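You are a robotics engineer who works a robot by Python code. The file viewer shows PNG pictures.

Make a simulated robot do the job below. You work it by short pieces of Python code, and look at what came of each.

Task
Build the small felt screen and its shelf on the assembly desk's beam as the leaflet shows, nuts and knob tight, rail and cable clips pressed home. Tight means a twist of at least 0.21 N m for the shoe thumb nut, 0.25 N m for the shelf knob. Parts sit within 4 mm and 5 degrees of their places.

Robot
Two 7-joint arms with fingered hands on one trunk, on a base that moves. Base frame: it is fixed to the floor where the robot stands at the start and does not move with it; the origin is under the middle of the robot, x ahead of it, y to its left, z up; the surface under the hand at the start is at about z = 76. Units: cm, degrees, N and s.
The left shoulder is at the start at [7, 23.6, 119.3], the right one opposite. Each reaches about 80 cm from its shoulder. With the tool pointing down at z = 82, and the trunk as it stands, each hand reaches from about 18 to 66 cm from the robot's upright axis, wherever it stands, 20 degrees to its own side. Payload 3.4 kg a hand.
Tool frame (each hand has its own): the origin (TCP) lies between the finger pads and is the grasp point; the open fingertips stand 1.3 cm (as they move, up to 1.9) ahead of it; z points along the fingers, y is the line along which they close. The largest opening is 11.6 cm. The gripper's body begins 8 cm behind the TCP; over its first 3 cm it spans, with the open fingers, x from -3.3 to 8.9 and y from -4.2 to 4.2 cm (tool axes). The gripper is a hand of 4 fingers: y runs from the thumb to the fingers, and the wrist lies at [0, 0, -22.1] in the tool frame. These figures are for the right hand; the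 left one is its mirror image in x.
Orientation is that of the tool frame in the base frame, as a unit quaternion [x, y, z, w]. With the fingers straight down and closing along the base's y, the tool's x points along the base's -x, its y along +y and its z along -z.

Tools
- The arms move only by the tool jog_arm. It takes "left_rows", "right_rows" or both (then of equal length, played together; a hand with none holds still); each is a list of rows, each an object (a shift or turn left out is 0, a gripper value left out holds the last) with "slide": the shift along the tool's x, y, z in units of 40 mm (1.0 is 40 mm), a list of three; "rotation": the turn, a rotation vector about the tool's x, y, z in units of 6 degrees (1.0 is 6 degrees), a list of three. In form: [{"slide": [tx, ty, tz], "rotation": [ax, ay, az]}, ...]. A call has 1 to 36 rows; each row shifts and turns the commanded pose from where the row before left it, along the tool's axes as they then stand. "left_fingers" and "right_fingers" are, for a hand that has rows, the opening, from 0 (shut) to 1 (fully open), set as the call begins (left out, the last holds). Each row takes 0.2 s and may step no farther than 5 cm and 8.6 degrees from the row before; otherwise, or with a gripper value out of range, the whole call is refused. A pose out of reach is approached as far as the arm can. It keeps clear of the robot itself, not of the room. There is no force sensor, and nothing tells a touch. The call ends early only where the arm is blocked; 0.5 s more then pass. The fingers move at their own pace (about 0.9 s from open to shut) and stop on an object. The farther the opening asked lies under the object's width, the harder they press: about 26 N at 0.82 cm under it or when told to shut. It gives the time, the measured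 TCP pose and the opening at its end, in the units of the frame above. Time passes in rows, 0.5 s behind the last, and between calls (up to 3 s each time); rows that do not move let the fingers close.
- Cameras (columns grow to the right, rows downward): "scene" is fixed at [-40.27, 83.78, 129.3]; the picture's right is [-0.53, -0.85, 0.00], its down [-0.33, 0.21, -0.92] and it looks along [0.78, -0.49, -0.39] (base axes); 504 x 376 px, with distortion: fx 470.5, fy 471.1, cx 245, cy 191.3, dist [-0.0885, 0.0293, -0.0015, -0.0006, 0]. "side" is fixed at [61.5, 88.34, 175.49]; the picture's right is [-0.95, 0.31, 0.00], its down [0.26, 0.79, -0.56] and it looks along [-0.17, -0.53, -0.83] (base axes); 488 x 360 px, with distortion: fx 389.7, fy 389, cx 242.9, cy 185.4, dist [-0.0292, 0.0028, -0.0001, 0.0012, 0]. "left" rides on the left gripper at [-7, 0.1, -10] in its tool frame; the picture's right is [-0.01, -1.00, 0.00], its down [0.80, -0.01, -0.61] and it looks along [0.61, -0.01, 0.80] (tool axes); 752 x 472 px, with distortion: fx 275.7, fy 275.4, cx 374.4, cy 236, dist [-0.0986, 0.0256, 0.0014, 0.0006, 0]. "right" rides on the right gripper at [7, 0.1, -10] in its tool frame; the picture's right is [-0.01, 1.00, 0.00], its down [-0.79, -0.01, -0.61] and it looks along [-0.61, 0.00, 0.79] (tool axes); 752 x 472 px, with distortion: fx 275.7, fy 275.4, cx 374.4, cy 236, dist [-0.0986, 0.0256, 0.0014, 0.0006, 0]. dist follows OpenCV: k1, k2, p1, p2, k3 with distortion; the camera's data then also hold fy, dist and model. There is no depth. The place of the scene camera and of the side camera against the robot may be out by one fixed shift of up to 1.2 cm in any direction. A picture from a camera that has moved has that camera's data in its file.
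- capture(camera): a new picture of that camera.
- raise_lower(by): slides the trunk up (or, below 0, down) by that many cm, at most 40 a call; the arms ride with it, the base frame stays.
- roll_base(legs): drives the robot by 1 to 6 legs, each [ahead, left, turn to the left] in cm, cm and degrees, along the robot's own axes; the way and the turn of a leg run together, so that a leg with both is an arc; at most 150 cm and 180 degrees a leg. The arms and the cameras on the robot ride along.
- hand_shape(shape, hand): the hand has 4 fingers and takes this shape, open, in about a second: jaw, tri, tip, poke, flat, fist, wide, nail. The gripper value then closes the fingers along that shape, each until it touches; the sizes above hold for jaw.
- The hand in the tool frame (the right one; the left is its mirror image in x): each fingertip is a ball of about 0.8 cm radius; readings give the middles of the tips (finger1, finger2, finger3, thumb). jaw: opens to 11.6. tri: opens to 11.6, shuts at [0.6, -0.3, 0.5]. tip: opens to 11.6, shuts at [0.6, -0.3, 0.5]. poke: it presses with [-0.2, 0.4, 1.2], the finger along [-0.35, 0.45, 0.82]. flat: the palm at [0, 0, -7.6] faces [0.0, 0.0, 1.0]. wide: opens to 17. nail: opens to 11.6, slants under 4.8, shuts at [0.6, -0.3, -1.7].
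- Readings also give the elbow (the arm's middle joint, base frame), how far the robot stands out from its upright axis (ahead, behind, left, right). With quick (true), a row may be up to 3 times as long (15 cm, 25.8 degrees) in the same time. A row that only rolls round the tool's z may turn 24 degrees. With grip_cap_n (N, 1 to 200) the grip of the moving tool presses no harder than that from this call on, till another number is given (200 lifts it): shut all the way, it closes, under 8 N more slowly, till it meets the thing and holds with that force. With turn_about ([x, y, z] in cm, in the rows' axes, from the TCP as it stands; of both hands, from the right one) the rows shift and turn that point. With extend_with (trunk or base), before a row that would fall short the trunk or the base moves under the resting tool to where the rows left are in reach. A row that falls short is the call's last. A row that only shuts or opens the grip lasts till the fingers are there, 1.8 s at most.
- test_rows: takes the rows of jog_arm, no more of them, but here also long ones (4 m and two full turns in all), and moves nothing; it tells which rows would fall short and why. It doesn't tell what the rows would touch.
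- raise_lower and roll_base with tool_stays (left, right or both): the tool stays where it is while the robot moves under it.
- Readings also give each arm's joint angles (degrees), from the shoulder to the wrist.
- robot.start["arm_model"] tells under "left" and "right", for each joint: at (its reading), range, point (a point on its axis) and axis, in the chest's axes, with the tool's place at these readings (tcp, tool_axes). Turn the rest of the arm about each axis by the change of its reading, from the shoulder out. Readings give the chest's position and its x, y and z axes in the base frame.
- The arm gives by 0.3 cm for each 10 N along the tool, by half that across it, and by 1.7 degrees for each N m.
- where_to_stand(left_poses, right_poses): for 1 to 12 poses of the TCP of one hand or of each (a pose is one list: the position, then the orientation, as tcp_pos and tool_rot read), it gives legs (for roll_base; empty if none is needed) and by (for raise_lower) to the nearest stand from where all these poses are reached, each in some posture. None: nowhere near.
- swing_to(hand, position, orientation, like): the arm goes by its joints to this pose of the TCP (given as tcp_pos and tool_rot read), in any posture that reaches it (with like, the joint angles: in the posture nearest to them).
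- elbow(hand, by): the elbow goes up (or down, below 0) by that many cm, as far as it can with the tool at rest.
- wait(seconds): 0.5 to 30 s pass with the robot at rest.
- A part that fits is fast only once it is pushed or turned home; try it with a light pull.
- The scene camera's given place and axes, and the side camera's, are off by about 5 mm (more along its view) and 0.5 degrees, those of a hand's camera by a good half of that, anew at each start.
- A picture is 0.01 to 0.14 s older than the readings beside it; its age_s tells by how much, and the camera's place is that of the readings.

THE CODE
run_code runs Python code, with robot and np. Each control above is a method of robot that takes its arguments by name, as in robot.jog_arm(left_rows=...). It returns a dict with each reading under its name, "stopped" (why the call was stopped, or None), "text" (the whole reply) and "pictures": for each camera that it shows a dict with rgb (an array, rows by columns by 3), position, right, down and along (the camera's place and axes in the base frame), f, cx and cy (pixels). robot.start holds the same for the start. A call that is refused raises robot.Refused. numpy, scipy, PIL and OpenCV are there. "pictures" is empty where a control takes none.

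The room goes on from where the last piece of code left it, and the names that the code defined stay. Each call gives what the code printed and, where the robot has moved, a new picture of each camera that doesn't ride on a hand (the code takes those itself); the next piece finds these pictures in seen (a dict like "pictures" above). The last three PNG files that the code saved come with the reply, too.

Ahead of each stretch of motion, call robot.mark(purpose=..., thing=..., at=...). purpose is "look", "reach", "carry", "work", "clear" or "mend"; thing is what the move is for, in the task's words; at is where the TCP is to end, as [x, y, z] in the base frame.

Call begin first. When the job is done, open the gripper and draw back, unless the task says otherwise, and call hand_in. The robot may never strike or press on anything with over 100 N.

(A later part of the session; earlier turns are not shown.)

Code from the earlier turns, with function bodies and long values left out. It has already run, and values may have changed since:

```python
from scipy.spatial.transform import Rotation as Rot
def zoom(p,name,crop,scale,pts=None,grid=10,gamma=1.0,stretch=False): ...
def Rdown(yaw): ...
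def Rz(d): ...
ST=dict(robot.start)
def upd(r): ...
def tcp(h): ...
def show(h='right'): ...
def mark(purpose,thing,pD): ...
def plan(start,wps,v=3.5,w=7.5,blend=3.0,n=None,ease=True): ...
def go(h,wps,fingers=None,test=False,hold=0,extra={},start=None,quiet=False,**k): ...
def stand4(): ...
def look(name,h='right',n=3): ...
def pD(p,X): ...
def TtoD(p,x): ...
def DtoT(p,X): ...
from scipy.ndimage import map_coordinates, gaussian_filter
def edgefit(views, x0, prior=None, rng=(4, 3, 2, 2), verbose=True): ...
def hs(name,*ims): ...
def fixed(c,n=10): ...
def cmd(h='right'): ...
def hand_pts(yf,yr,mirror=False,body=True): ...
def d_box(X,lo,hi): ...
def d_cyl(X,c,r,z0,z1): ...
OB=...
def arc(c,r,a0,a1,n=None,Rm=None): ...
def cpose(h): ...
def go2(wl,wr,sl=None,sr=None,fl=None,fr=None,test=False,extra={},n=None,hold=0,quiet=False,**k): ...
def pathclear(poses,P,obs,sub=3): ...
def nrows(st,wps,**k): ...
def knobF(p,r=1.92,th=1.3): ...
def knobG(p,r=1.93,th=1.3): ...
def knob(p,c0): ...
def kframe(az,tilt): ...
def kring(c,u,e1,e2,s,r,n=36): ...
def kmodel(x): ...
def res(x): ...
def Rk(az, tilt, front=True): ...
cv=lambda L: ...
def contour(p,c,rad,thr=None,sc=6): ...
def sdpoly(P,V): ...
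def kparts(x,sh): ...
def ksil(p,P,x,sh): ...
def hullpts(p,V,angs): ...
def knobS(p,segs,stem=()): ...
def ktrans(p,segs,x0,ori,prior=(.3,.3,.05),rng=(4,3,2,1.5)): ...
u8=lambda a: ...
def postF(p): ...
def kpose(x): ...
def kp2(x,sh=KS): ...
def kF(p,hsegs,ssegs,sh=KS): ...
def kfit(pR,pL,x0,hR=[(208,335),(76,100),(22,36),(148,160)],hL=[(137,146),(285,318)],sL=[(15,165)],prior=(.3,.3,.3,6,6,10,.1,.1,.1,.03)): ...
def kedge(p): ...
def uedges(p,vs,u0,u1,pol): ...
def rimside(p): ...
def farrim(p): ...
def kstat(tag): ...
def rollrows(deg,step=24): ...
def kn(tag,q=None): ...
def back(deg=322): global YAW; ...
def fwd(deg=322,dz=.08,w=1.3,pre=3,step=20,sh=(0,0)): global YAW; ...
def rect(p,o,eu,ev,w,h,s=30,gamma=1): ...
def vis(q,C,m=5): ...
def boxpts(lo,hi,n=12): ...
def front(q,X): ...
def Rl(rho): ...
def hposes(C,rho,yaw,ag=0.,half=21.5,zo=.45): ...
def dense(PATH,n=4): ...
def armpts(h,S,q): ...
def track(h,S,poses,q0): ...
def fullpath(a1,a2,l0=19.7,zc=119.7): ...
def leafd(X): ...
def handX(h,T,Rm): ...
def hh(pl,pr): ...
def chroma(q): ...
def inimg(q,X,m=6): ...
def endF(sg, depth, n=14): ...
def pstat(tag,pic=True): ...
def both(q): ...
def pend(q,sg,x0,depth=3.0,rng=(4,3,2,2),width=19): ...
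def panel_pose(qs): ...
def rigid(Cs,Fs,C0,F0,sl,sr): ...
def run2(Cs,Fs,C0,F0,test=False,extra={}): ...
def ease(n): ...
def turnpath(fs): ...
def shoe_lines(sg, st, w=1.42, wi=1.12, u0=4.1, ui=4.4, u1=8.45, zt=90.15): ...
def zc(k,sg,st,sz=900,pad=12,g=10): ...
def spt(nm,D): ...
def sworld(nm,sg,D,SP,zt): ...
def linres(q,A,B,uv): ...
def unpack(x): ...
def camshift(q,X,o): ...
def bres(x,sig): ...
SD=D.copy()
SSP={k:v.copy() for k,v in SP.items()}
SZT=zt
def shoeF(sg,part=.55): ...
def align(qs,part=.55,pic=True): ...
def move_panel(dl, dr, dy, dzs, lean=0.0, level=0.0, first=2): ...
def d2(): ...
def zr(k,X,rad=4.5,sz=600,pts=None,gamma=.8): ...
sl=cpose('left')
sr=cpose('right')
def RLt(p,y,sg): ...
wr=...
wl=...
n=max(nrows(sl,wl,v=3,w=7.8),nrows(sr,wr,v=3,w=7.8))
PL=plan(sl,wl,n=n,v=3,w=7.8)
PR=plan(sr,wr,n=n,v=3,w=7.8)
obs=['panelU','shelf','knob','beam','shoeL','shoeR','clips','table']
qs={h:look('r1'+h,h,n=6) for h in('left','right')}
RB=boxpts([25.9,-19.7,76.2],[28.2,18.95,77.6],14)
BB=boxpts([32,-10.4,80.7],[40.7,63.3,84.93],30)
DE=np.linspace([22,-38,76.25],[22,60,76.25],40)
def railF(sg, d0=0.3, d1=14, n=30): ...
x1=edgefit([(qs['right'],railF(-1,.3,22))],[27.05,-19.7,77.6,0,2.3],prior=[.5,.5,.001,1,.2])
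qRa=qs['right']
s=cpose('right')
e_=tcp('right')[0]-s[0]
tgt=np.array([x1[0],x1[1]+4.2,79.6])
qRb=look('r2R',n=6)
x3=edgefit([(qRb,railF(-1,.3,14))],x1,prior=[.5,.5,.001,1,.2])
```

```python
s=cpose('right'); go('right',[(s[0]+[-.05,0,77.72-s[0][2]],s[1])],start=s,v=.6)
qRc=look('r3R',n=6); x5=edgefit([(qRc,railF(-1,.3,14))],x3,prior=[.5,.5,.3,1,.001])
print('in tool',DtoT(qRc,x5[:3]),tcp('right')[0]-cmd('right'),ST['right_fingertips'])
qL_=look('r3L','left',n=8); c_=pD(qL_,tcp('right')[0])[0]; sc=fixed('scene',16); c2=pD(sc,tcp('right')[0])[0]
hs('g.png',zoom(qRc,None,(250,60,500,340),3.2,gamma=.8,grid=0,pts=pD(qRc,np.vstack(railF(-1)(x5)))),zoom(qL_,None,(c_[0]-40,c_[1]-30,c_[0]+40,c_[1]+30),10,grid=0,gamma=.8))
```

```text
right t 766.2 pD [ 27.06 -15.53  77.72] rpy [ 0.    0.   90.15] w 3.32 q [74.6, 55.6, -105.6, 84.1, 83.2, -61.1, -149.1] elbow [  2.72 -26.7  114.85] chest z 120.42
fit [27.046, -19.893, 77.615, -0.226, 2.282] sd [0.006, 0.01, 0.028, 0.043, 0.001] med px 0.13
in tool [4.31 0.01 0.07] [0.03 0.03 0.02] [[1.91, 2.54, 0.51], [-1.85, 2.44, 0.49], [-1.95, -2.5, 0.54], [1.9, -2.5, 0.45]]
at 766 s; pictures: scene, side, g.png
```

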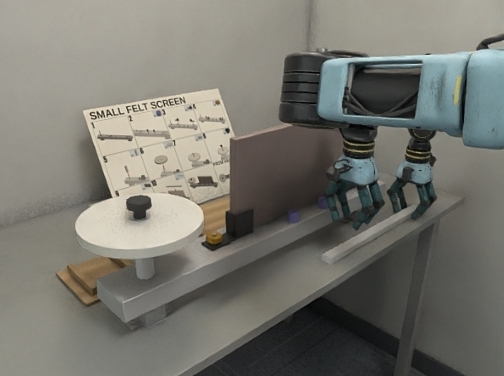

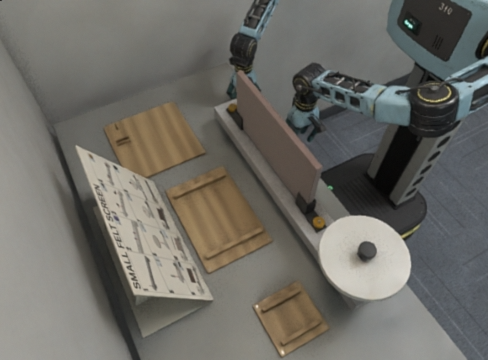

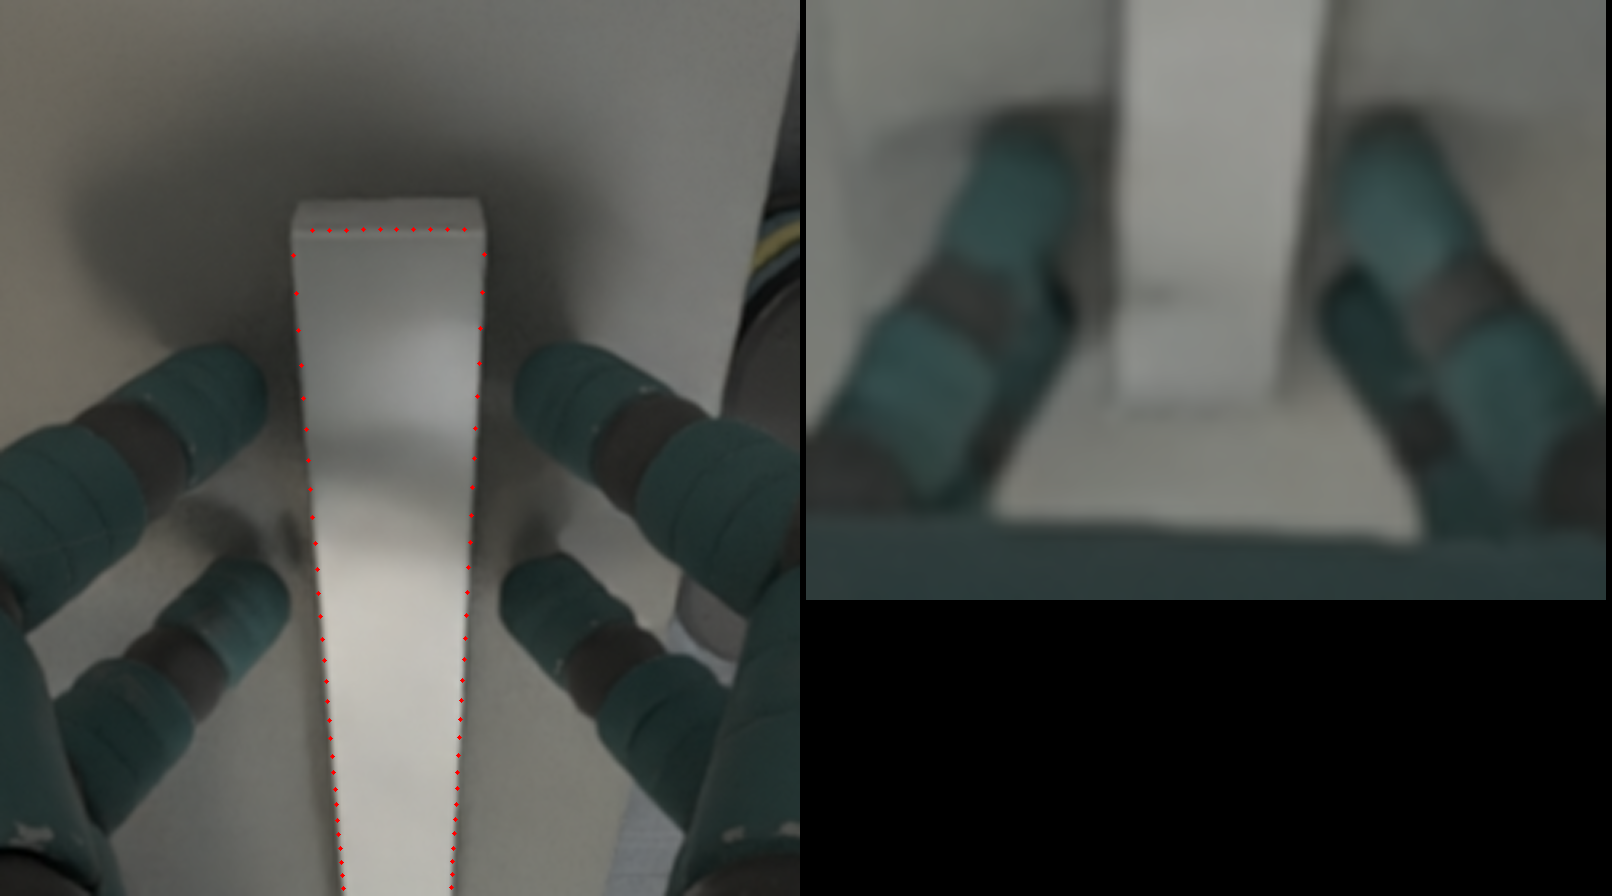

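```python
upd(robot.jog_arm(right_rows=[{'slide':[0,0,.13/4]}]+[{}]*6,right_fingers=0.0,grip_cap_n=20)); show()
qRd=look('r4R',n=6)
def railT(q,sg,x0,d1=(.3,1.3,3.4,14),rng=(4,3,2,2),wd=2.28):
    # rail top in the tool frame: x0=(x,y,z of the end's middle, turn about z, turn about y); sg=+1 left hand (end at -x)
    def f(x):
        Q=Rot.from_euler('zy',x[3:5],degrees=True).as_matrix(); w=wd/2
        L=[np.linspace([0,-w+.25,0],[0,w-.25,0],10)]+[np.linspace([sg*a,s_*w,0],[sg*b,s_*w,0],n) for s_ in(1,-1) for a,b,n in((.25,1.5,10),(3.6,4.6,6),(7.5,d1[3],16))]
        return [TtoD(q,x[:3]+l@Q.T) for l in L]
    x=edgefit([(q,f)],x0,prior=[.5,.5,.3,2,2],rng=rng,verbose=False); return x,f(x)
RT={'right':np.array([4.31,0,0,0,0.]),'left':np.array([-4.2,0,0,0,0.])}
x,cs=railT(qRd,-1,RT['right']); RT['right']=x
print('in tool',x,tcp('right')[0]-cmd('right'),ST['right_fingertips'])
zoom(qRd,'g.png',(250,60,500,360),3.2,gamma=.8,grid=0,pts=pD(qRd,np.vstack(cs)));
```

```text
right t 767.7 pD [ 26.95 -15.5   77.56] rpy [ 0.    0.   90.15] w 2.03 q [74.4, 55.5, -105.6, 84.0, 83.2, -60.9, -149.1] elbow [  2.75 -26.46 115.17] chest z 120.42
in tool [ 4.4   0.09 -0.31  0.35  1.13] [-0.06  0.05 -0.02] [[1.92, 1.69, 0.37], [-1.92, 1.68, 0.42], [-1.94, -1.72, 0.35], [1.92, -1.54, 0.38]]
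at 768 s; pictures: scene, side, g.png
```

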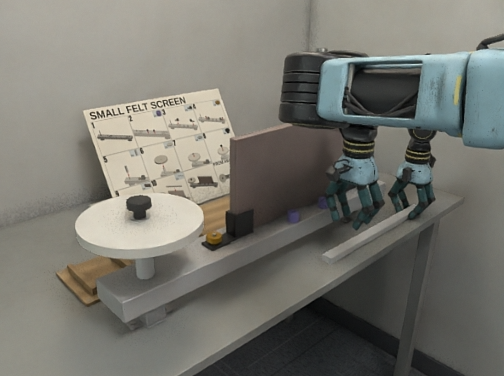

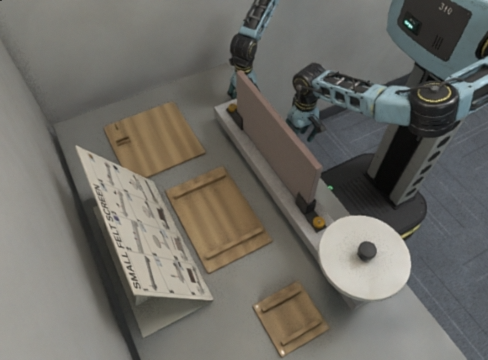

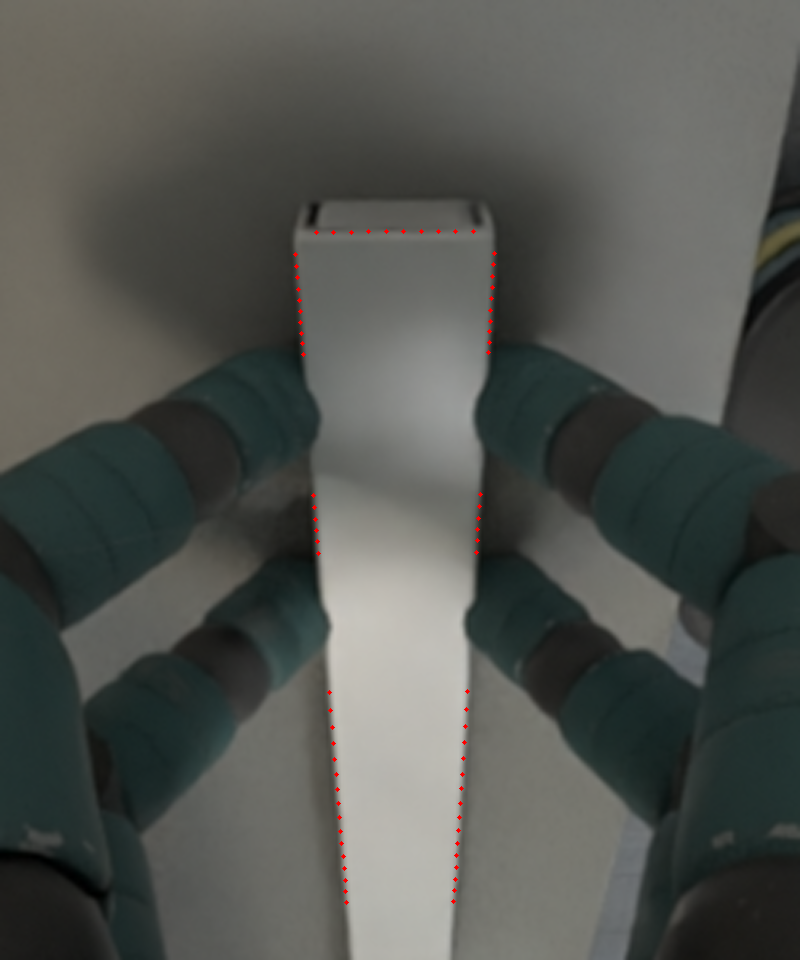

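```python
qRe=look('r5R',n=20)
hs('g.png',zoom(qRc,None,(335,110,415,150),11,gamma=.7,stretch=True),zoom(qRe,None,(335,110,415,150),11,gamma=.7,stretch=True))
qL_=look('r5L','left',n=8); zoom(qL_,'h.png',(330,60,500,400),3,grid=0,gamma=.8);
```

```text
at 768 s; pictures: g.png, h.png
```

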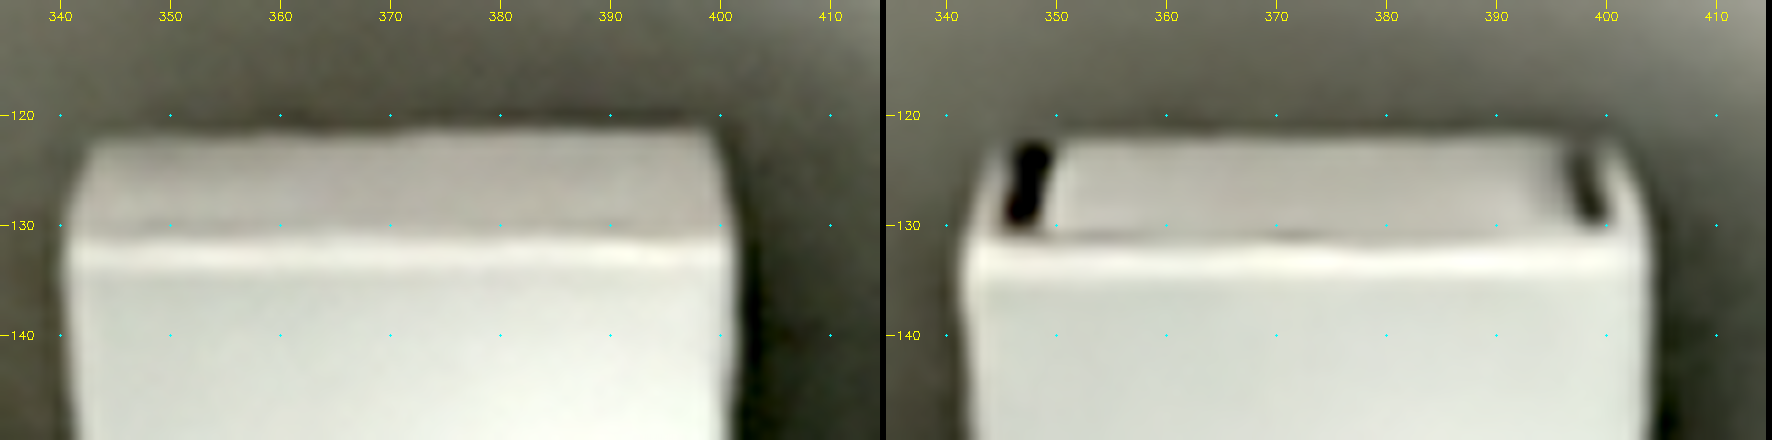

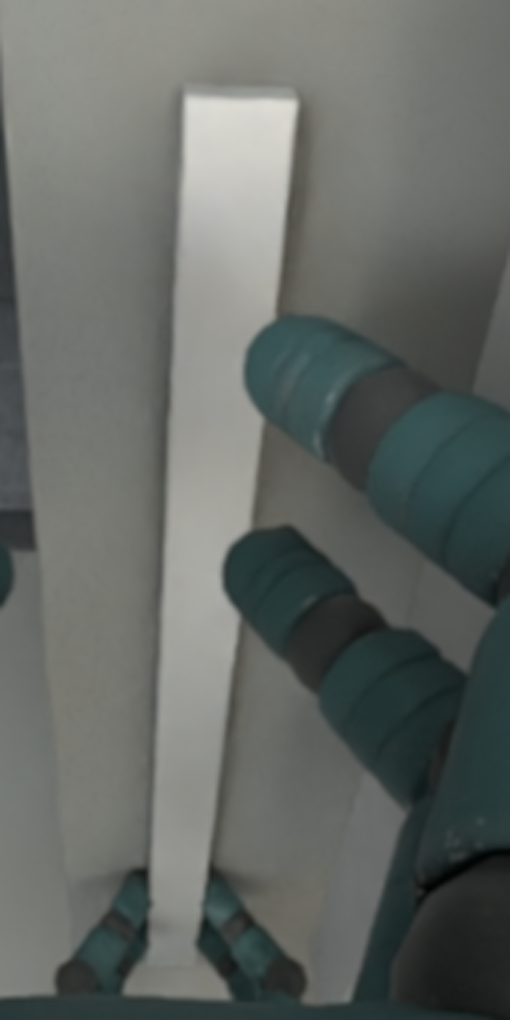

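```python
sl=cpose('left'); sr=cpose('right'); el=tcp('left')[0]-sl[0]; print(el)
wl=[(np.array([25.1,14.6,80.2]),Rdown(90))]; wr=[(sr[0]+[-1.85,0,.06],sr[1])]
mark('carry','rail',wr[0][0])
go2(wl,wr,sl,sr,v=1.5)
qL_=look('r6L','left',n=8); x6=edgefit([(qL_,railF(1,.3,14))],[25.05,18.85,77.6,0,2.28],prior=[.5,.5,.3,1,.001],rng=(10,6,4,3,2))
print('in tool',DtoT(qL_,x6[:3]),tcp('left')[0]-cmd('left'),ST['left_fingertips'])
zoom(qL_,'g.png',(200,40,620,420),2.6,gamma=.8,grid=0,pts=pD(qL_,np.vstack(railF(1)(x6))));
```

```text
[-0.2  -0.01 -0.15]
left t 769.8 pD [25.01 14.72 80.13] rpy [ 0.25  0.06 89.74] w 3.4 q [77.3, 3.9, -106.7, 71.4, 83.0, -69.3, -108.9] elbow [ 12.83  40.36 113.61] chest z 120.22
right t 769.8 pD [ 25.2  -15.62  77.69] rpy [ 0.16 -0.02 89.9 ] w 2.03 q [76.8, 58.7, -109.0, 89.7, 82.1, -59.8, -146.1] elbow [  1.55 -27.67 115.6 ] chest z 120.22
fit [25.368, 18.904, 77.607, -0.711, 2.28] sd [0.006, 0.01, 0.034, 0.046, 0.001] med px 0.12
in tool [-4.16 -0.43  2.52] [-0.04  0.09 -0.07] [[-1.96, 2.47, 0.46], [1.88, 2.55, 0.49], [1.81, -2.56, 0.54], [-1.8, -2.47, 0.5]]
at 770 s; pictures: scene, side, g.png
```

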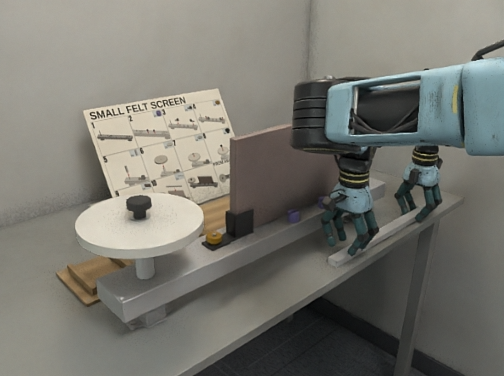

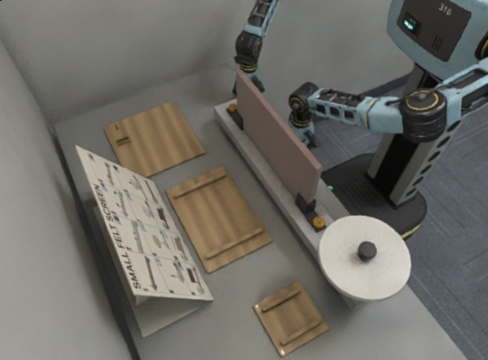

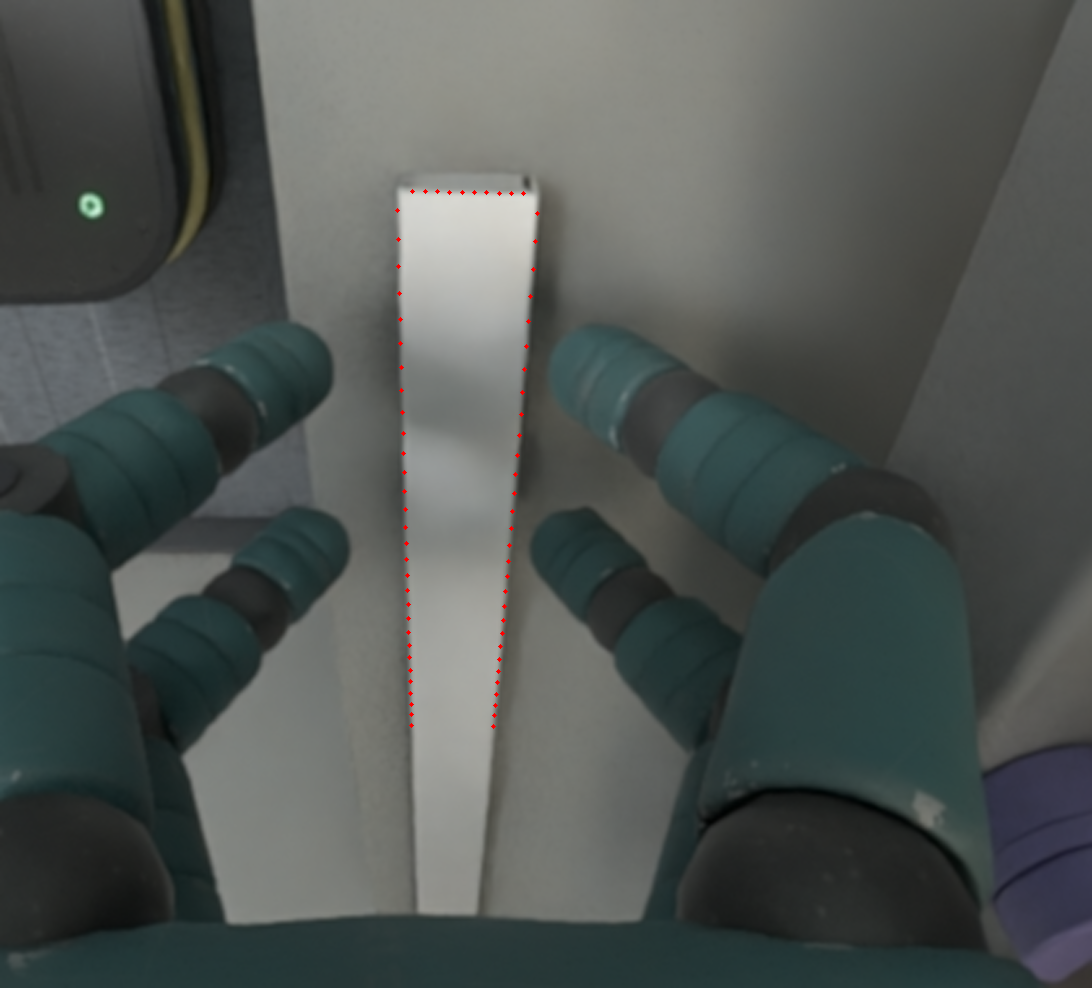

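```python
s=cpose('left'); tgt=s[0]+[.37,-.1,-2.6]
mark('reach','rail',tgt)
go('left',[(s[0]+[.37,-.1,-1.2],Rdown(89.7)),(tgt,Rdown(89.7))],start=s,v=.8,blend=.5)
q_=look('r7L','left',n=6); x,cs=railT(q_,1,RT['left']); print('before',x,tcp('left')[0]-cmd('left'))
upd(robot.jog_arm(left_rows=[{}]*7,left_fingers=0.0,grip_cap_n=20))
def rstat(tag,pic=True,crop=(250,40,500,340)):
    qs={}; ims=[]
    for h,sg in(('left',1),('right',-1)):
        q=look(tag+h[0].upper(),h,n=8); qs[h]=q; x,cs=railT(q,sg,RT[h]); RT[h]=x; t,Rm=tcp(h)
        print(h,'rail in tool',np.round(x,2),'tcp',t,'tcp-cmd',t-cmd(h),ST[h+'_fingertips'])
        ims.append(zoom(q,None,crop,3.2,grid=0,pts=pD(q,np.vstack(cs)),gamma=.8))
    if pic: hs('g.png',*ims)
    return qs
RT['left']=x; qs=rstat('r8')
```

```text
left t 771.5 pD [25.4  14.48 77.55] rpy [ 0.25  0.06 89.74] w 3.4 q [74.0, 1.7, -107.4, 66.0, 81.9, -67.3, -111.3] elbow [ 12.92  39.54 111.97] chest z 120.22
before [-4.3  -0.03  0.14  0.44  0.53] [-0.03 -0.03 -0.05]
left rail in tool [-4.26  0.01  0.01  0.31  0.44] tcp [25.38 14.49 77.52] tcp-cmd [-0.05 -0.07 -0.08] [[-1.86, 1.67, 0.39], [1.92, 1.64, 0.4], [1.89, -1.75, 0.42], [-1.76, -1.66, 0.38]]
right rail in tool [ 4.4   0.1  -0.34  0.59  1.04] tcp [ 25.2  -15.63  77.69] tcp-cmd [ 0.06 -0.06  0.11] [[1.92, 1.69, 0.37], [-1.92, 1.68, 0.42], [-1.94, -1.72, 0.35], [1.92, -1.54, 0.38]]
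at 774 s; pictures: scene, side, g.png
```

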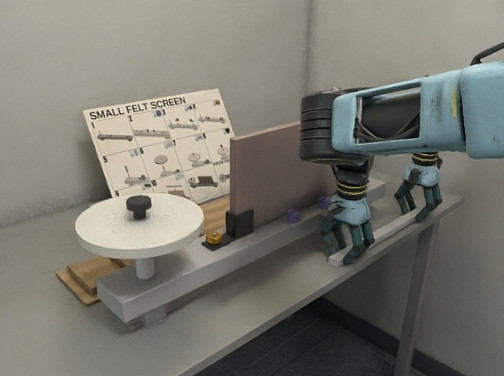

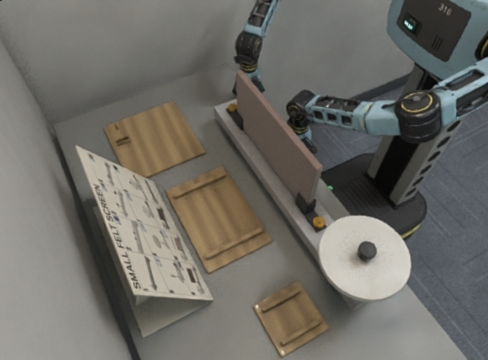

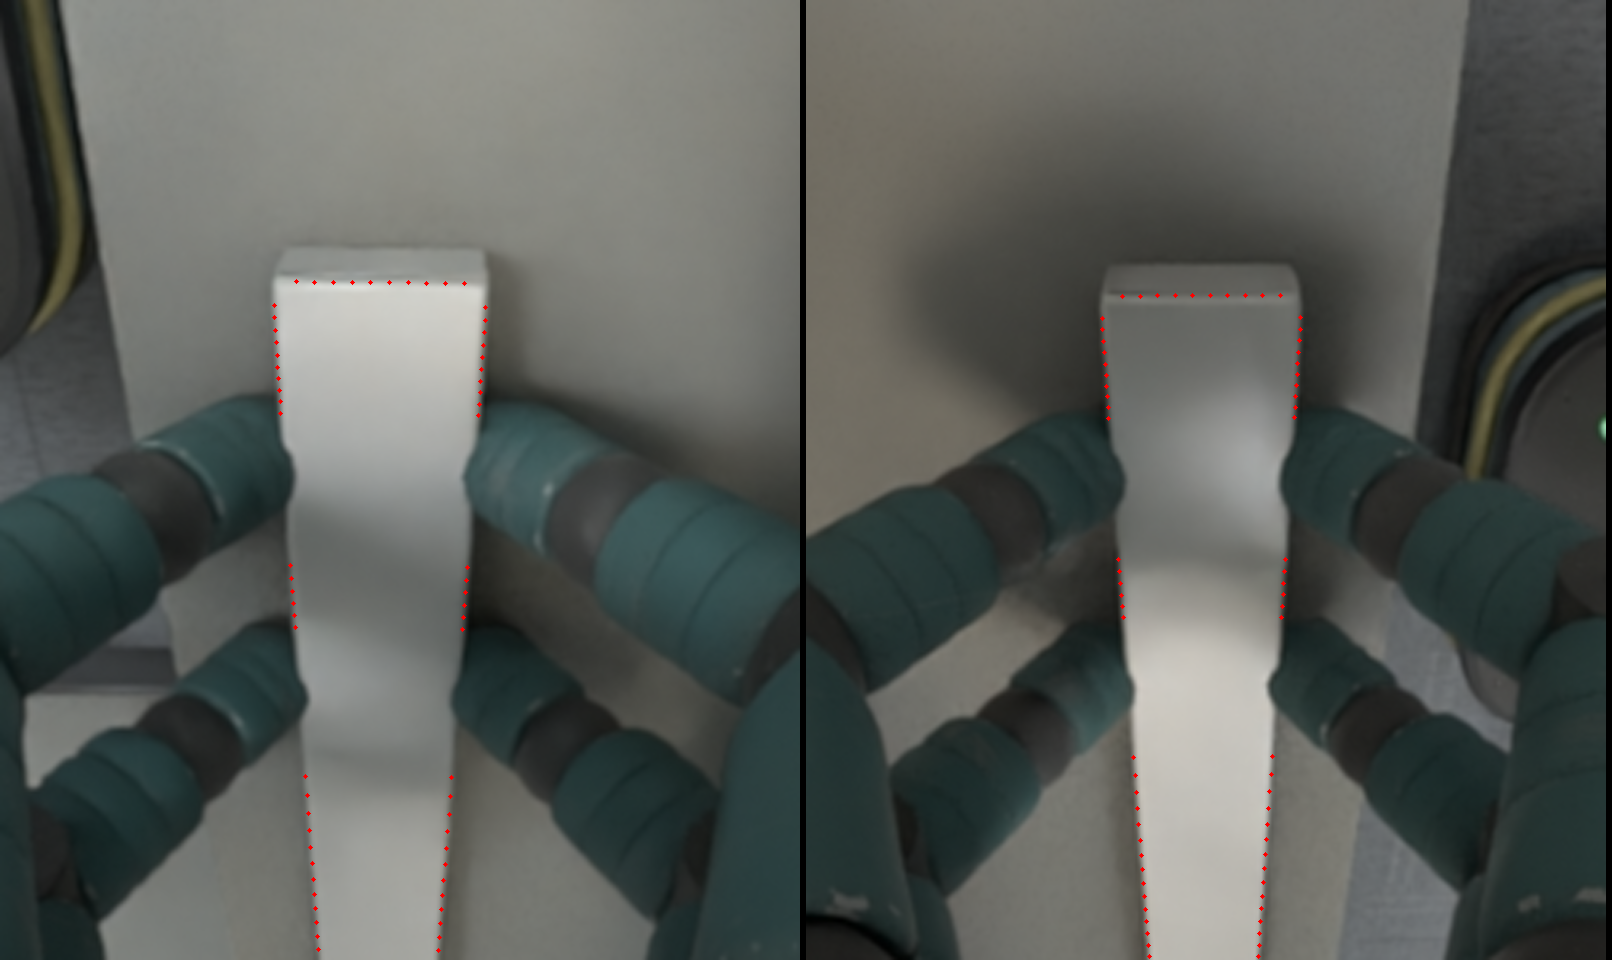

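```python
sl=cpose('left'); sr=cpose('right'); dz=107.55-77.65
ds=[np.array(d) for d in([-.3,1,8.],[1.5,15,dz-4],[6,18.45,dz+1.2],[11.1,18.45,dz+.9],[11.1,18.45,dz])]
wl=[(sl[0]+d,sl[1]) for d in ds]; wr=[(sr[0]+d,sr[1]) for d in ds]
n=max(nrows(sl,wl,v=2.2,blend=4),nrows(sr,wr,v=2.2,blend=4)); PL=plan(sl,wl,n=n,v=2.2,blend=4); PR=plan(sr,wr,n=n,v=2.2,blend=4)
obs=['panelU','shelf','beam','shoeL','shoeR','clips']
cl_=pathclear(PL,hand_pts(1.7,1.7,True),obs); cr_=pathclear(PR,hand_pts(1.7,1.7),obs); print(cl_,cr_)
t=go2(wl,wr,sl,sr,v=2.2,blend=4,test=True)
if 'every row' in t and min(v[0] for v in list(cl_.values())+list(cr_.values()))>.8:
    mark('carry','rail',wr[-1][0]-[0,0,2.5]); go2(wl,wr,sl,sr,v=2.2,blend=4); qs=rstat('r9',crop=(250,0,500,300))
```

```text
{'panelU': (1.26, 22), 'shelf': (15.22, 22), 'beam': (1.1, 0), 'shoeL': (10.39, 11), 'shoeR': (10.17, 1), 'clips': (1.35, 2)} {'panelU': (1.24, 22), 'shelf': (42.4, 22), 'beam': (2.73, 2), 'shoeL': (31.73, 22), 'shoeR': (6.97, 5), 'clips': (17.65, 12)}
23 every row is in reach
left fingertips at the last pose, as now bent (base frame): [[27.6, 40.9, 107.1], [28.3, 37.2, 107.1], [31.6, 37.8, 107.1], [31.0, 41.4, 107.1]]
right fingertips at the last pose, as now bent (base frame): [[33.7, 7.5, 107.1], [33.0, 11.3, 107.1], [36.3, 11.9, 107.1], [37.0, 8.2, 107.1]]
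left t 779.4 pD [ 36.57  32.98 107.44] rpy [ 0.25  0.06 89.74] w 2.03 q [101.9, 25.7, -91.7, 66.5, 98.6, -97.3, -138.3] elbow [ 11.98  50.87 125.55] chest z 120.2
right t 779.4 pD [ 36.37   2.98 107.43] rpy [ 0.    0.   90.06] w 2.02 q [102.6, 25.2, -93.1, 66.5, 99.4, -96.5, -139.1] elbow [ 11.16 -14.72 125.72] chest z 120.2
left rail in tool [-4.31 -0.   -0.01  0.31  0.16] tcp [ 36.57  32.98 107.44] tcp-cmd [ 0.02 -0.03 -0.06] [[-1.86, 1.67, 0.39], [1.92, 1.64, 0.4], [1.89, -1.75, 0.42], [-1.76, -1.66, 0.38]]
right rail in tool [ 4.36  0.09 -0.14  0.68 -0.41] tcp [ 36.37   2.98 107.43] tcp-cmd [ 0.15  0.09 -0.06] [[1.92, 1.69, 0.37], [-1.92, 1.68, 0.42], [-1.94, -1.72, 0.35], [1.99, -1.72, 0.41]]
at 779 s; pictures: scene, side, g.png
```

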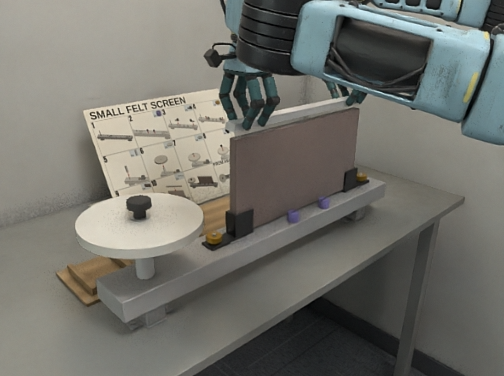

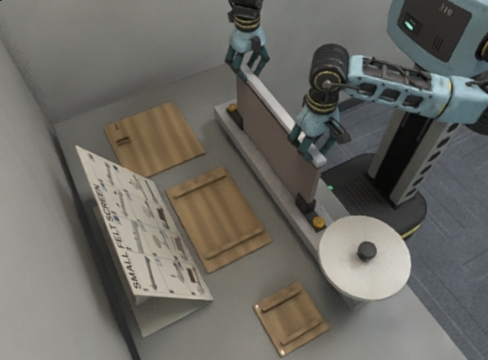

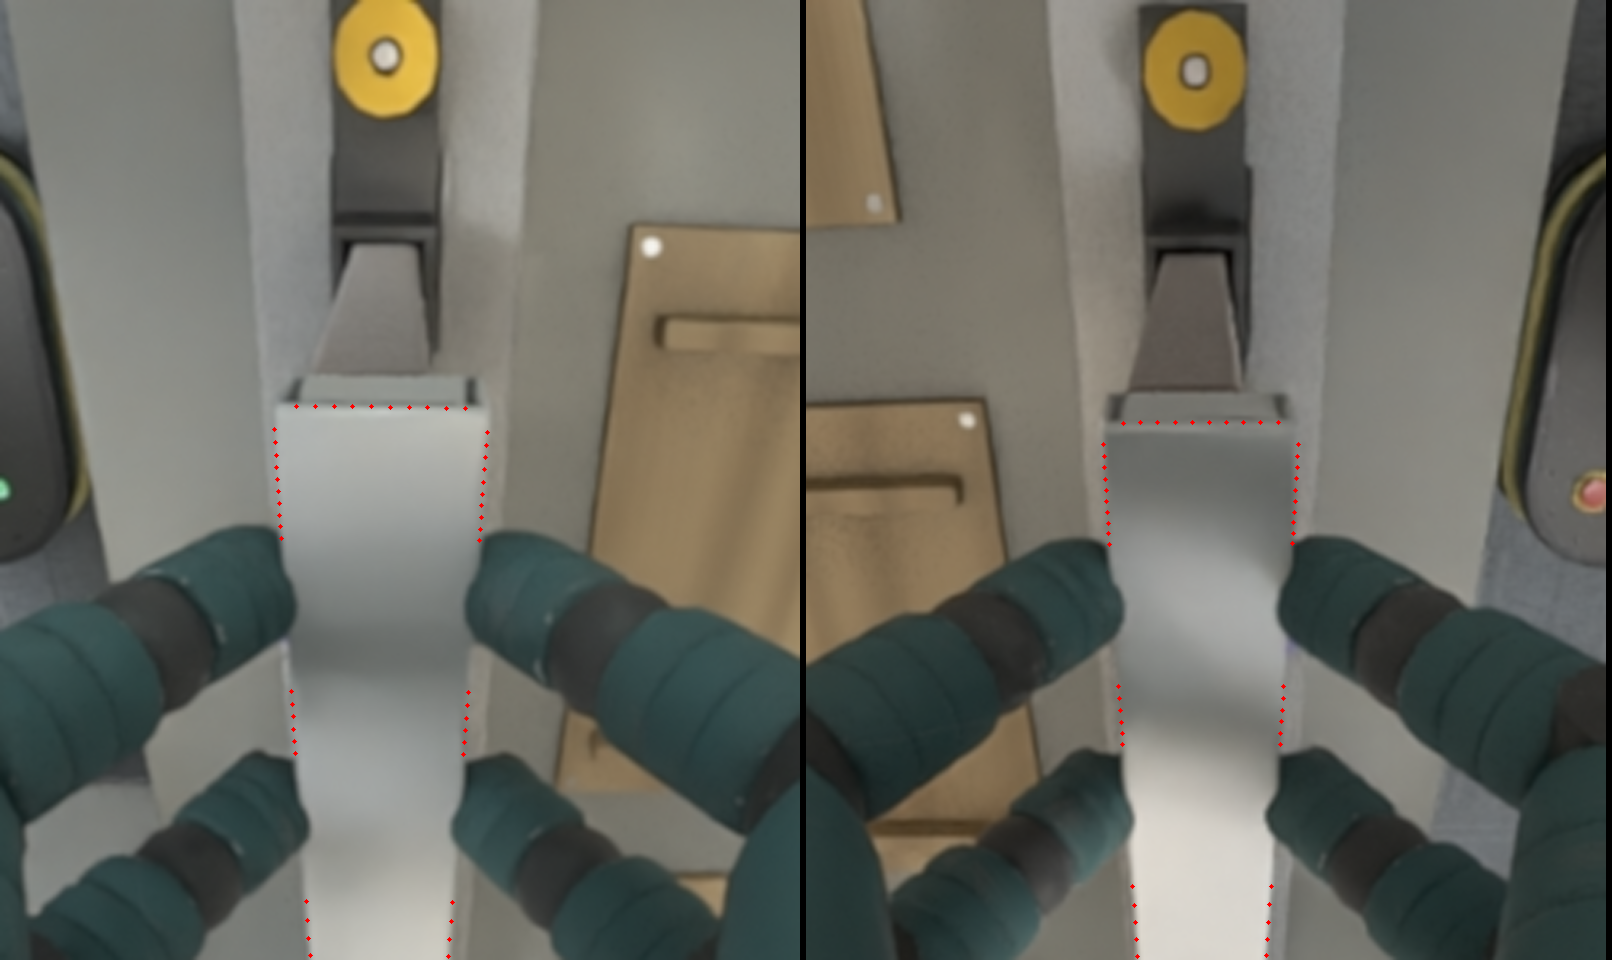

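```python
def pendF(sg,z0=91.5,z1=101.5):
    # x: a at top, l of the end face, lean (deg), thickness
    def f(x):
        z=np.linspace(z0,z1,24); z=1/np.linspace(1/(117.5-z0),1/(117.5-z1),24); z=117.5-z; a=x[0]+(z-104.6)*np.tan(np.radians(x[2]))
        return [np.c_[a+s_*x[3]/2,np.full_like(z,x[1]),z] for s_ in(1,-1)]
    return f
def railend(q,sg,x0):
    # lower end edge and the two short corner edges of the rail, in the tool frame
    g=gaussian_filter(q['rgb'].astype(float).mean(2),.5); return None
PT={'left':np.array([36.3,36.75,0,1.6]),'right':np.array([36.4,-1.1,0,1.6])}
def ralign(qs,z1=101.5,pic=True,pl=.5):
    ims=[]; out={}
    for h,sg in(('left',1),('right',-1)):
        q=qs[h]; f=pendF(sg,91.5,z1); x=edgefit([(both(q),f)],PT[h],prior=[.5,pl,2,.001],rng=(5,3,2,2)); PT[h]=x
        Q=Rot.from_euler('zy',RT[h][3:5],degrees=True).as_matrix(); top=TtoD(q,RT[h][:3])[0]; bot=TtoD(q,RT[h][:3]+Q@[0,0,1.4])[0]
        out[h]=np.array([bot[0]-x[0],sg*(bot[1]-x[1]),bot[2]]); print(h,'rail end bottom',bot,'across',round(out[h][0],3),'overhang',round(out[h][1],3))
        ims.append(zoom(q,None,(330,60,420,145),9,grid=0,gamma=.7,pts=pD(q,np.vstack(f(x)+[top[None],bot[None]]+[TtoD(q,RT[h][:3]+Q@[0,s_*1.14,1.4]) for s_ in(1,-1)]))))
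    if pic: hs('g.png',*ims)
    return out
o=ralign(qs)
sc=fixed('scene',25); sd_=fixed('side',25)
cL=pD(sc,[36.4,36.9,105.3])[0]; cR=pD(sc,[36.4,-1.1,105.3])[0]; cS=pD(sd_,[36.4,36.9,105.3])[0]; cT=pD(sd_,[36.4,-1.1,105.3])[0]
hs('h.png',*[zoom(q,None,(c_[0]-18,c_[1]-18,c_[0]+18,c_[1]+24),13,grid=5,gamma=.7) for q,c_ in((sc,cL),(sc,cR),(sd_,cS),(sd_,cT))])
```

```text
fit [36.25, 37.093, -0.073, 1.6] sd [0.011, 0.015, 0.085, 0.001] med px 0.13
left rail end bottom [ 36.41  37.39 106.11] across 0.161 overhang 0.292
fit [36.469, -1.275, 0.14, 1.6] sd [0.011, 0.019, 0.087, 0.001] med px 0.13
right rail end bottom [ 36.24  -1.37 106.13] across -0.225 overhang 0.096
at 779 s; pictures: g.png, h.png
```

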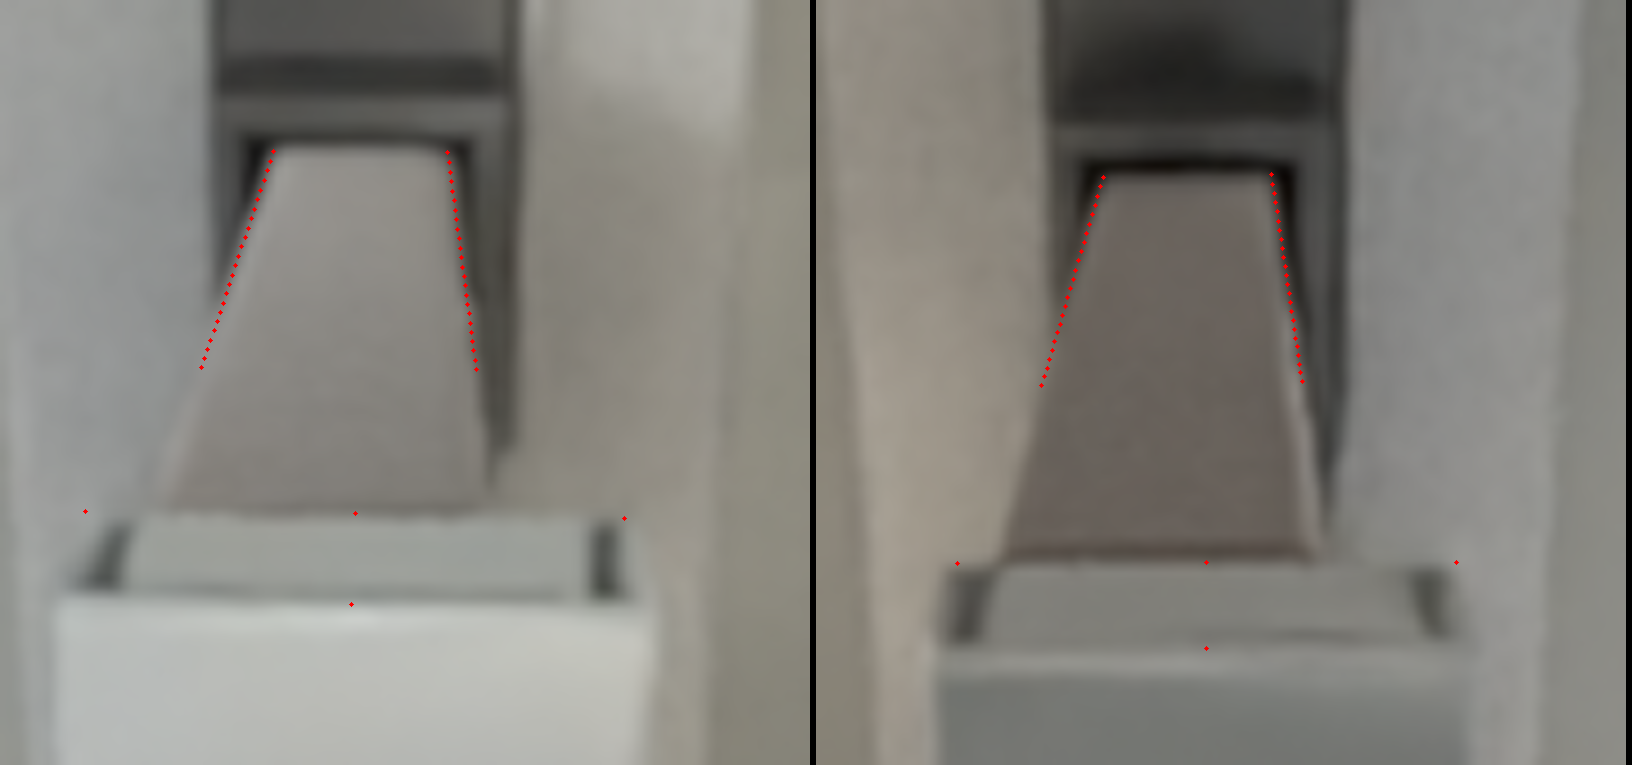

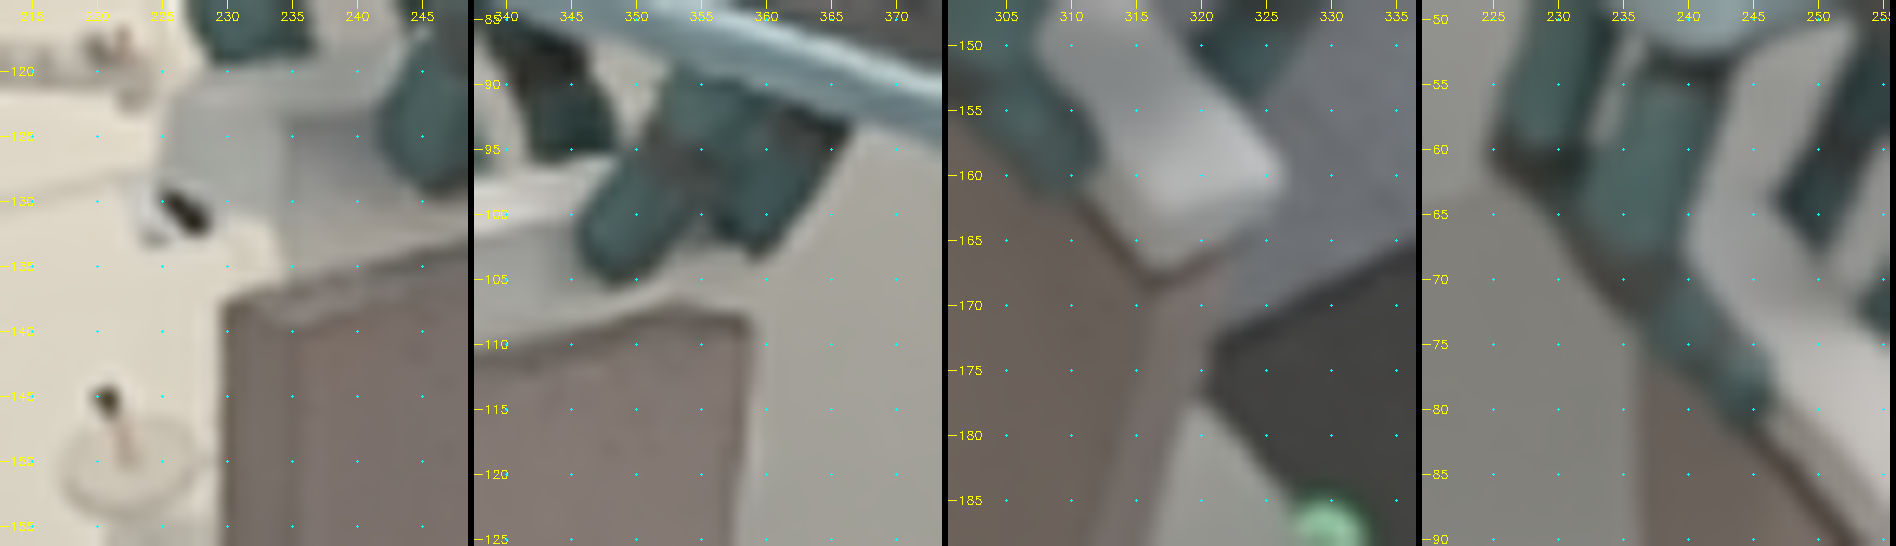

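```python
def shoeTop(sg):
    W_=lambda nm:sworld(nm,sg,SD,SSP[sg],SZT); n_=W_('nut')
    L=[arc(n_,1.38,0,350,36),np.linspace(W_('noe')+[.3,0,0],W_('foe')-[.3,0,0],12)]
    return lambda x:[l+x for l in L]
def lalign(qs):
    o={}
    for h,sg in(('left',1),('right',-1)):
        q=qs[h]; off=edgefit([(q,lambda x:shoeTop(sg)(x)[:1])],np.zeros(3),prior=[.5,.5,.001],rng=(5,3,2,2),verbose=False)
        pe=np.mean([sworld(nm,sg,SD,SSP[sg],SZT) for nm in('nce','fce')],0)+off
        top=TtoD(q,RT[h][:3])[0]; o[h]=sg*(top[1]-pe[1])
        x=edgefit([(both(q),pendF(sg,91.5,103))],np.r_[PT[h][0],pe[1]-sg*.1,0,1.55],prior=[.5,.001,2,.2],rng=(5,3,2,2),verbose=False)
        print(h,'nut offset',off,'pocket end',pe,'rail end',top,'overhang on pocket end',round(o[h],3),'panel',np.round(x,3))
    return o
lalign(qs);
```

```text
left nut offset [-0.   -0.08  0.  ] pocket end [36.26 36.84 89.51] rail end [ 36.41  37.39 107.51] overhang on pocket end 0.547 panel [36.23 36.74  0.05  1.78]
right nut offset [0.04 0.03 0.  ] pocket end [36.42 -1.13 89.51] rail end [ 36.24  -1.38 107.53] overhang on pocket end 0.253 panel [36.47 -1.03  0.02  1.73]
at 779 s; pictures: none, as the robot has not moved
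```

```python
def move_rail(dl,dr,dy,dzs,first=2,level=0.):
    pl_,pr_=cmd('left'),cmd('right'); Cc=(pl_+pr_)/2; rv=np.array([level/38.6,0,(dr-dl)/38.6]); Cs=[];Fs=[]; z=0
    for i,dz in enumerate(dzs):
        f=min(1,(i+1)/first); z+=dz; Cs.append(Cc+[f*(dl+dr)/2,f*dy,-z]); Fs.append(Rot.from_rotvec(rv*f).as_matrix())
    return run2(Cs,Fs,Cc,np.eye(3))
move_rail(-.16,.225,-.09,[.2,.35,.35,.2],first=3)
qs=rstat('r10',False); o=ralign(qs,103); lalign(qs)
sc=fixed('scene',25); sd_=fixed('side',25)
hs('h.png',*[zoom(q,None,(c_[0]-18,c_[1]-18,c_[0]+18,c_[1]+24),13,grid=5,gamma=.7) for q,c_ in((sc,cL),(sc,cR),(sd_,cS))])
```

```text
left rail in tool [-4.24  0.02  0.19  0.04  1.38] tcp [ 36.5   32.86 106.41] tcp-cmd [ 0.08 -0.05  0.01] [[-1.86, 1.67, 0.39], [1.92, 1.64, 0.4], [1.89, -1.75, 0.42], [-1.76, -1.66, 0.38]]
right rail in tool [ 4.35  0.09 -0.15  0.76 -0.01] tcp [ 36.47   2.74 106.37] tcp-cmd [ 0.06 -0.07 -0.02] [[1.92, 1.69, 0.37], [-1.92, 1.68, 0.42], [-1.94, -1.72, 0.35], [1.99, -1.72, 0.41]]
fit [36.262, 36.945, 0.232, 1.6] sd [0.009, 0.018, 0.082, 0.001] med px 0.19
left rail end bottom [ 36.35  37.1  104.77] across 0.084 overhang 0.157
fit [36.471, -1.38, 0.098, 1.6] sd [0.008, 0.018, 0.075, 0.001] med px 0.12
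right rail end bottom [ 36.42  -1.58 105.16] across -0.051 overhang 0.197
left nut offset [-0.04 -0.16  0.  ] pocket end [36.21 36.77 89.51] rail end [ 36.35  37.14 106.17] overhang on pocket end 0.372 panel [36.23 36.67  0.15  1.75]
right nut offset [ 0.03 -0.05  0.  ] pocket end [36.42 -1.21 89.51] rail end [ 36.42  -1.58 106.56] overhang on pocket end 0.369 panel [36.48 -1.11  0.14  1.72]
at 781 s; pictures: scene, side, g.png, h.png
```

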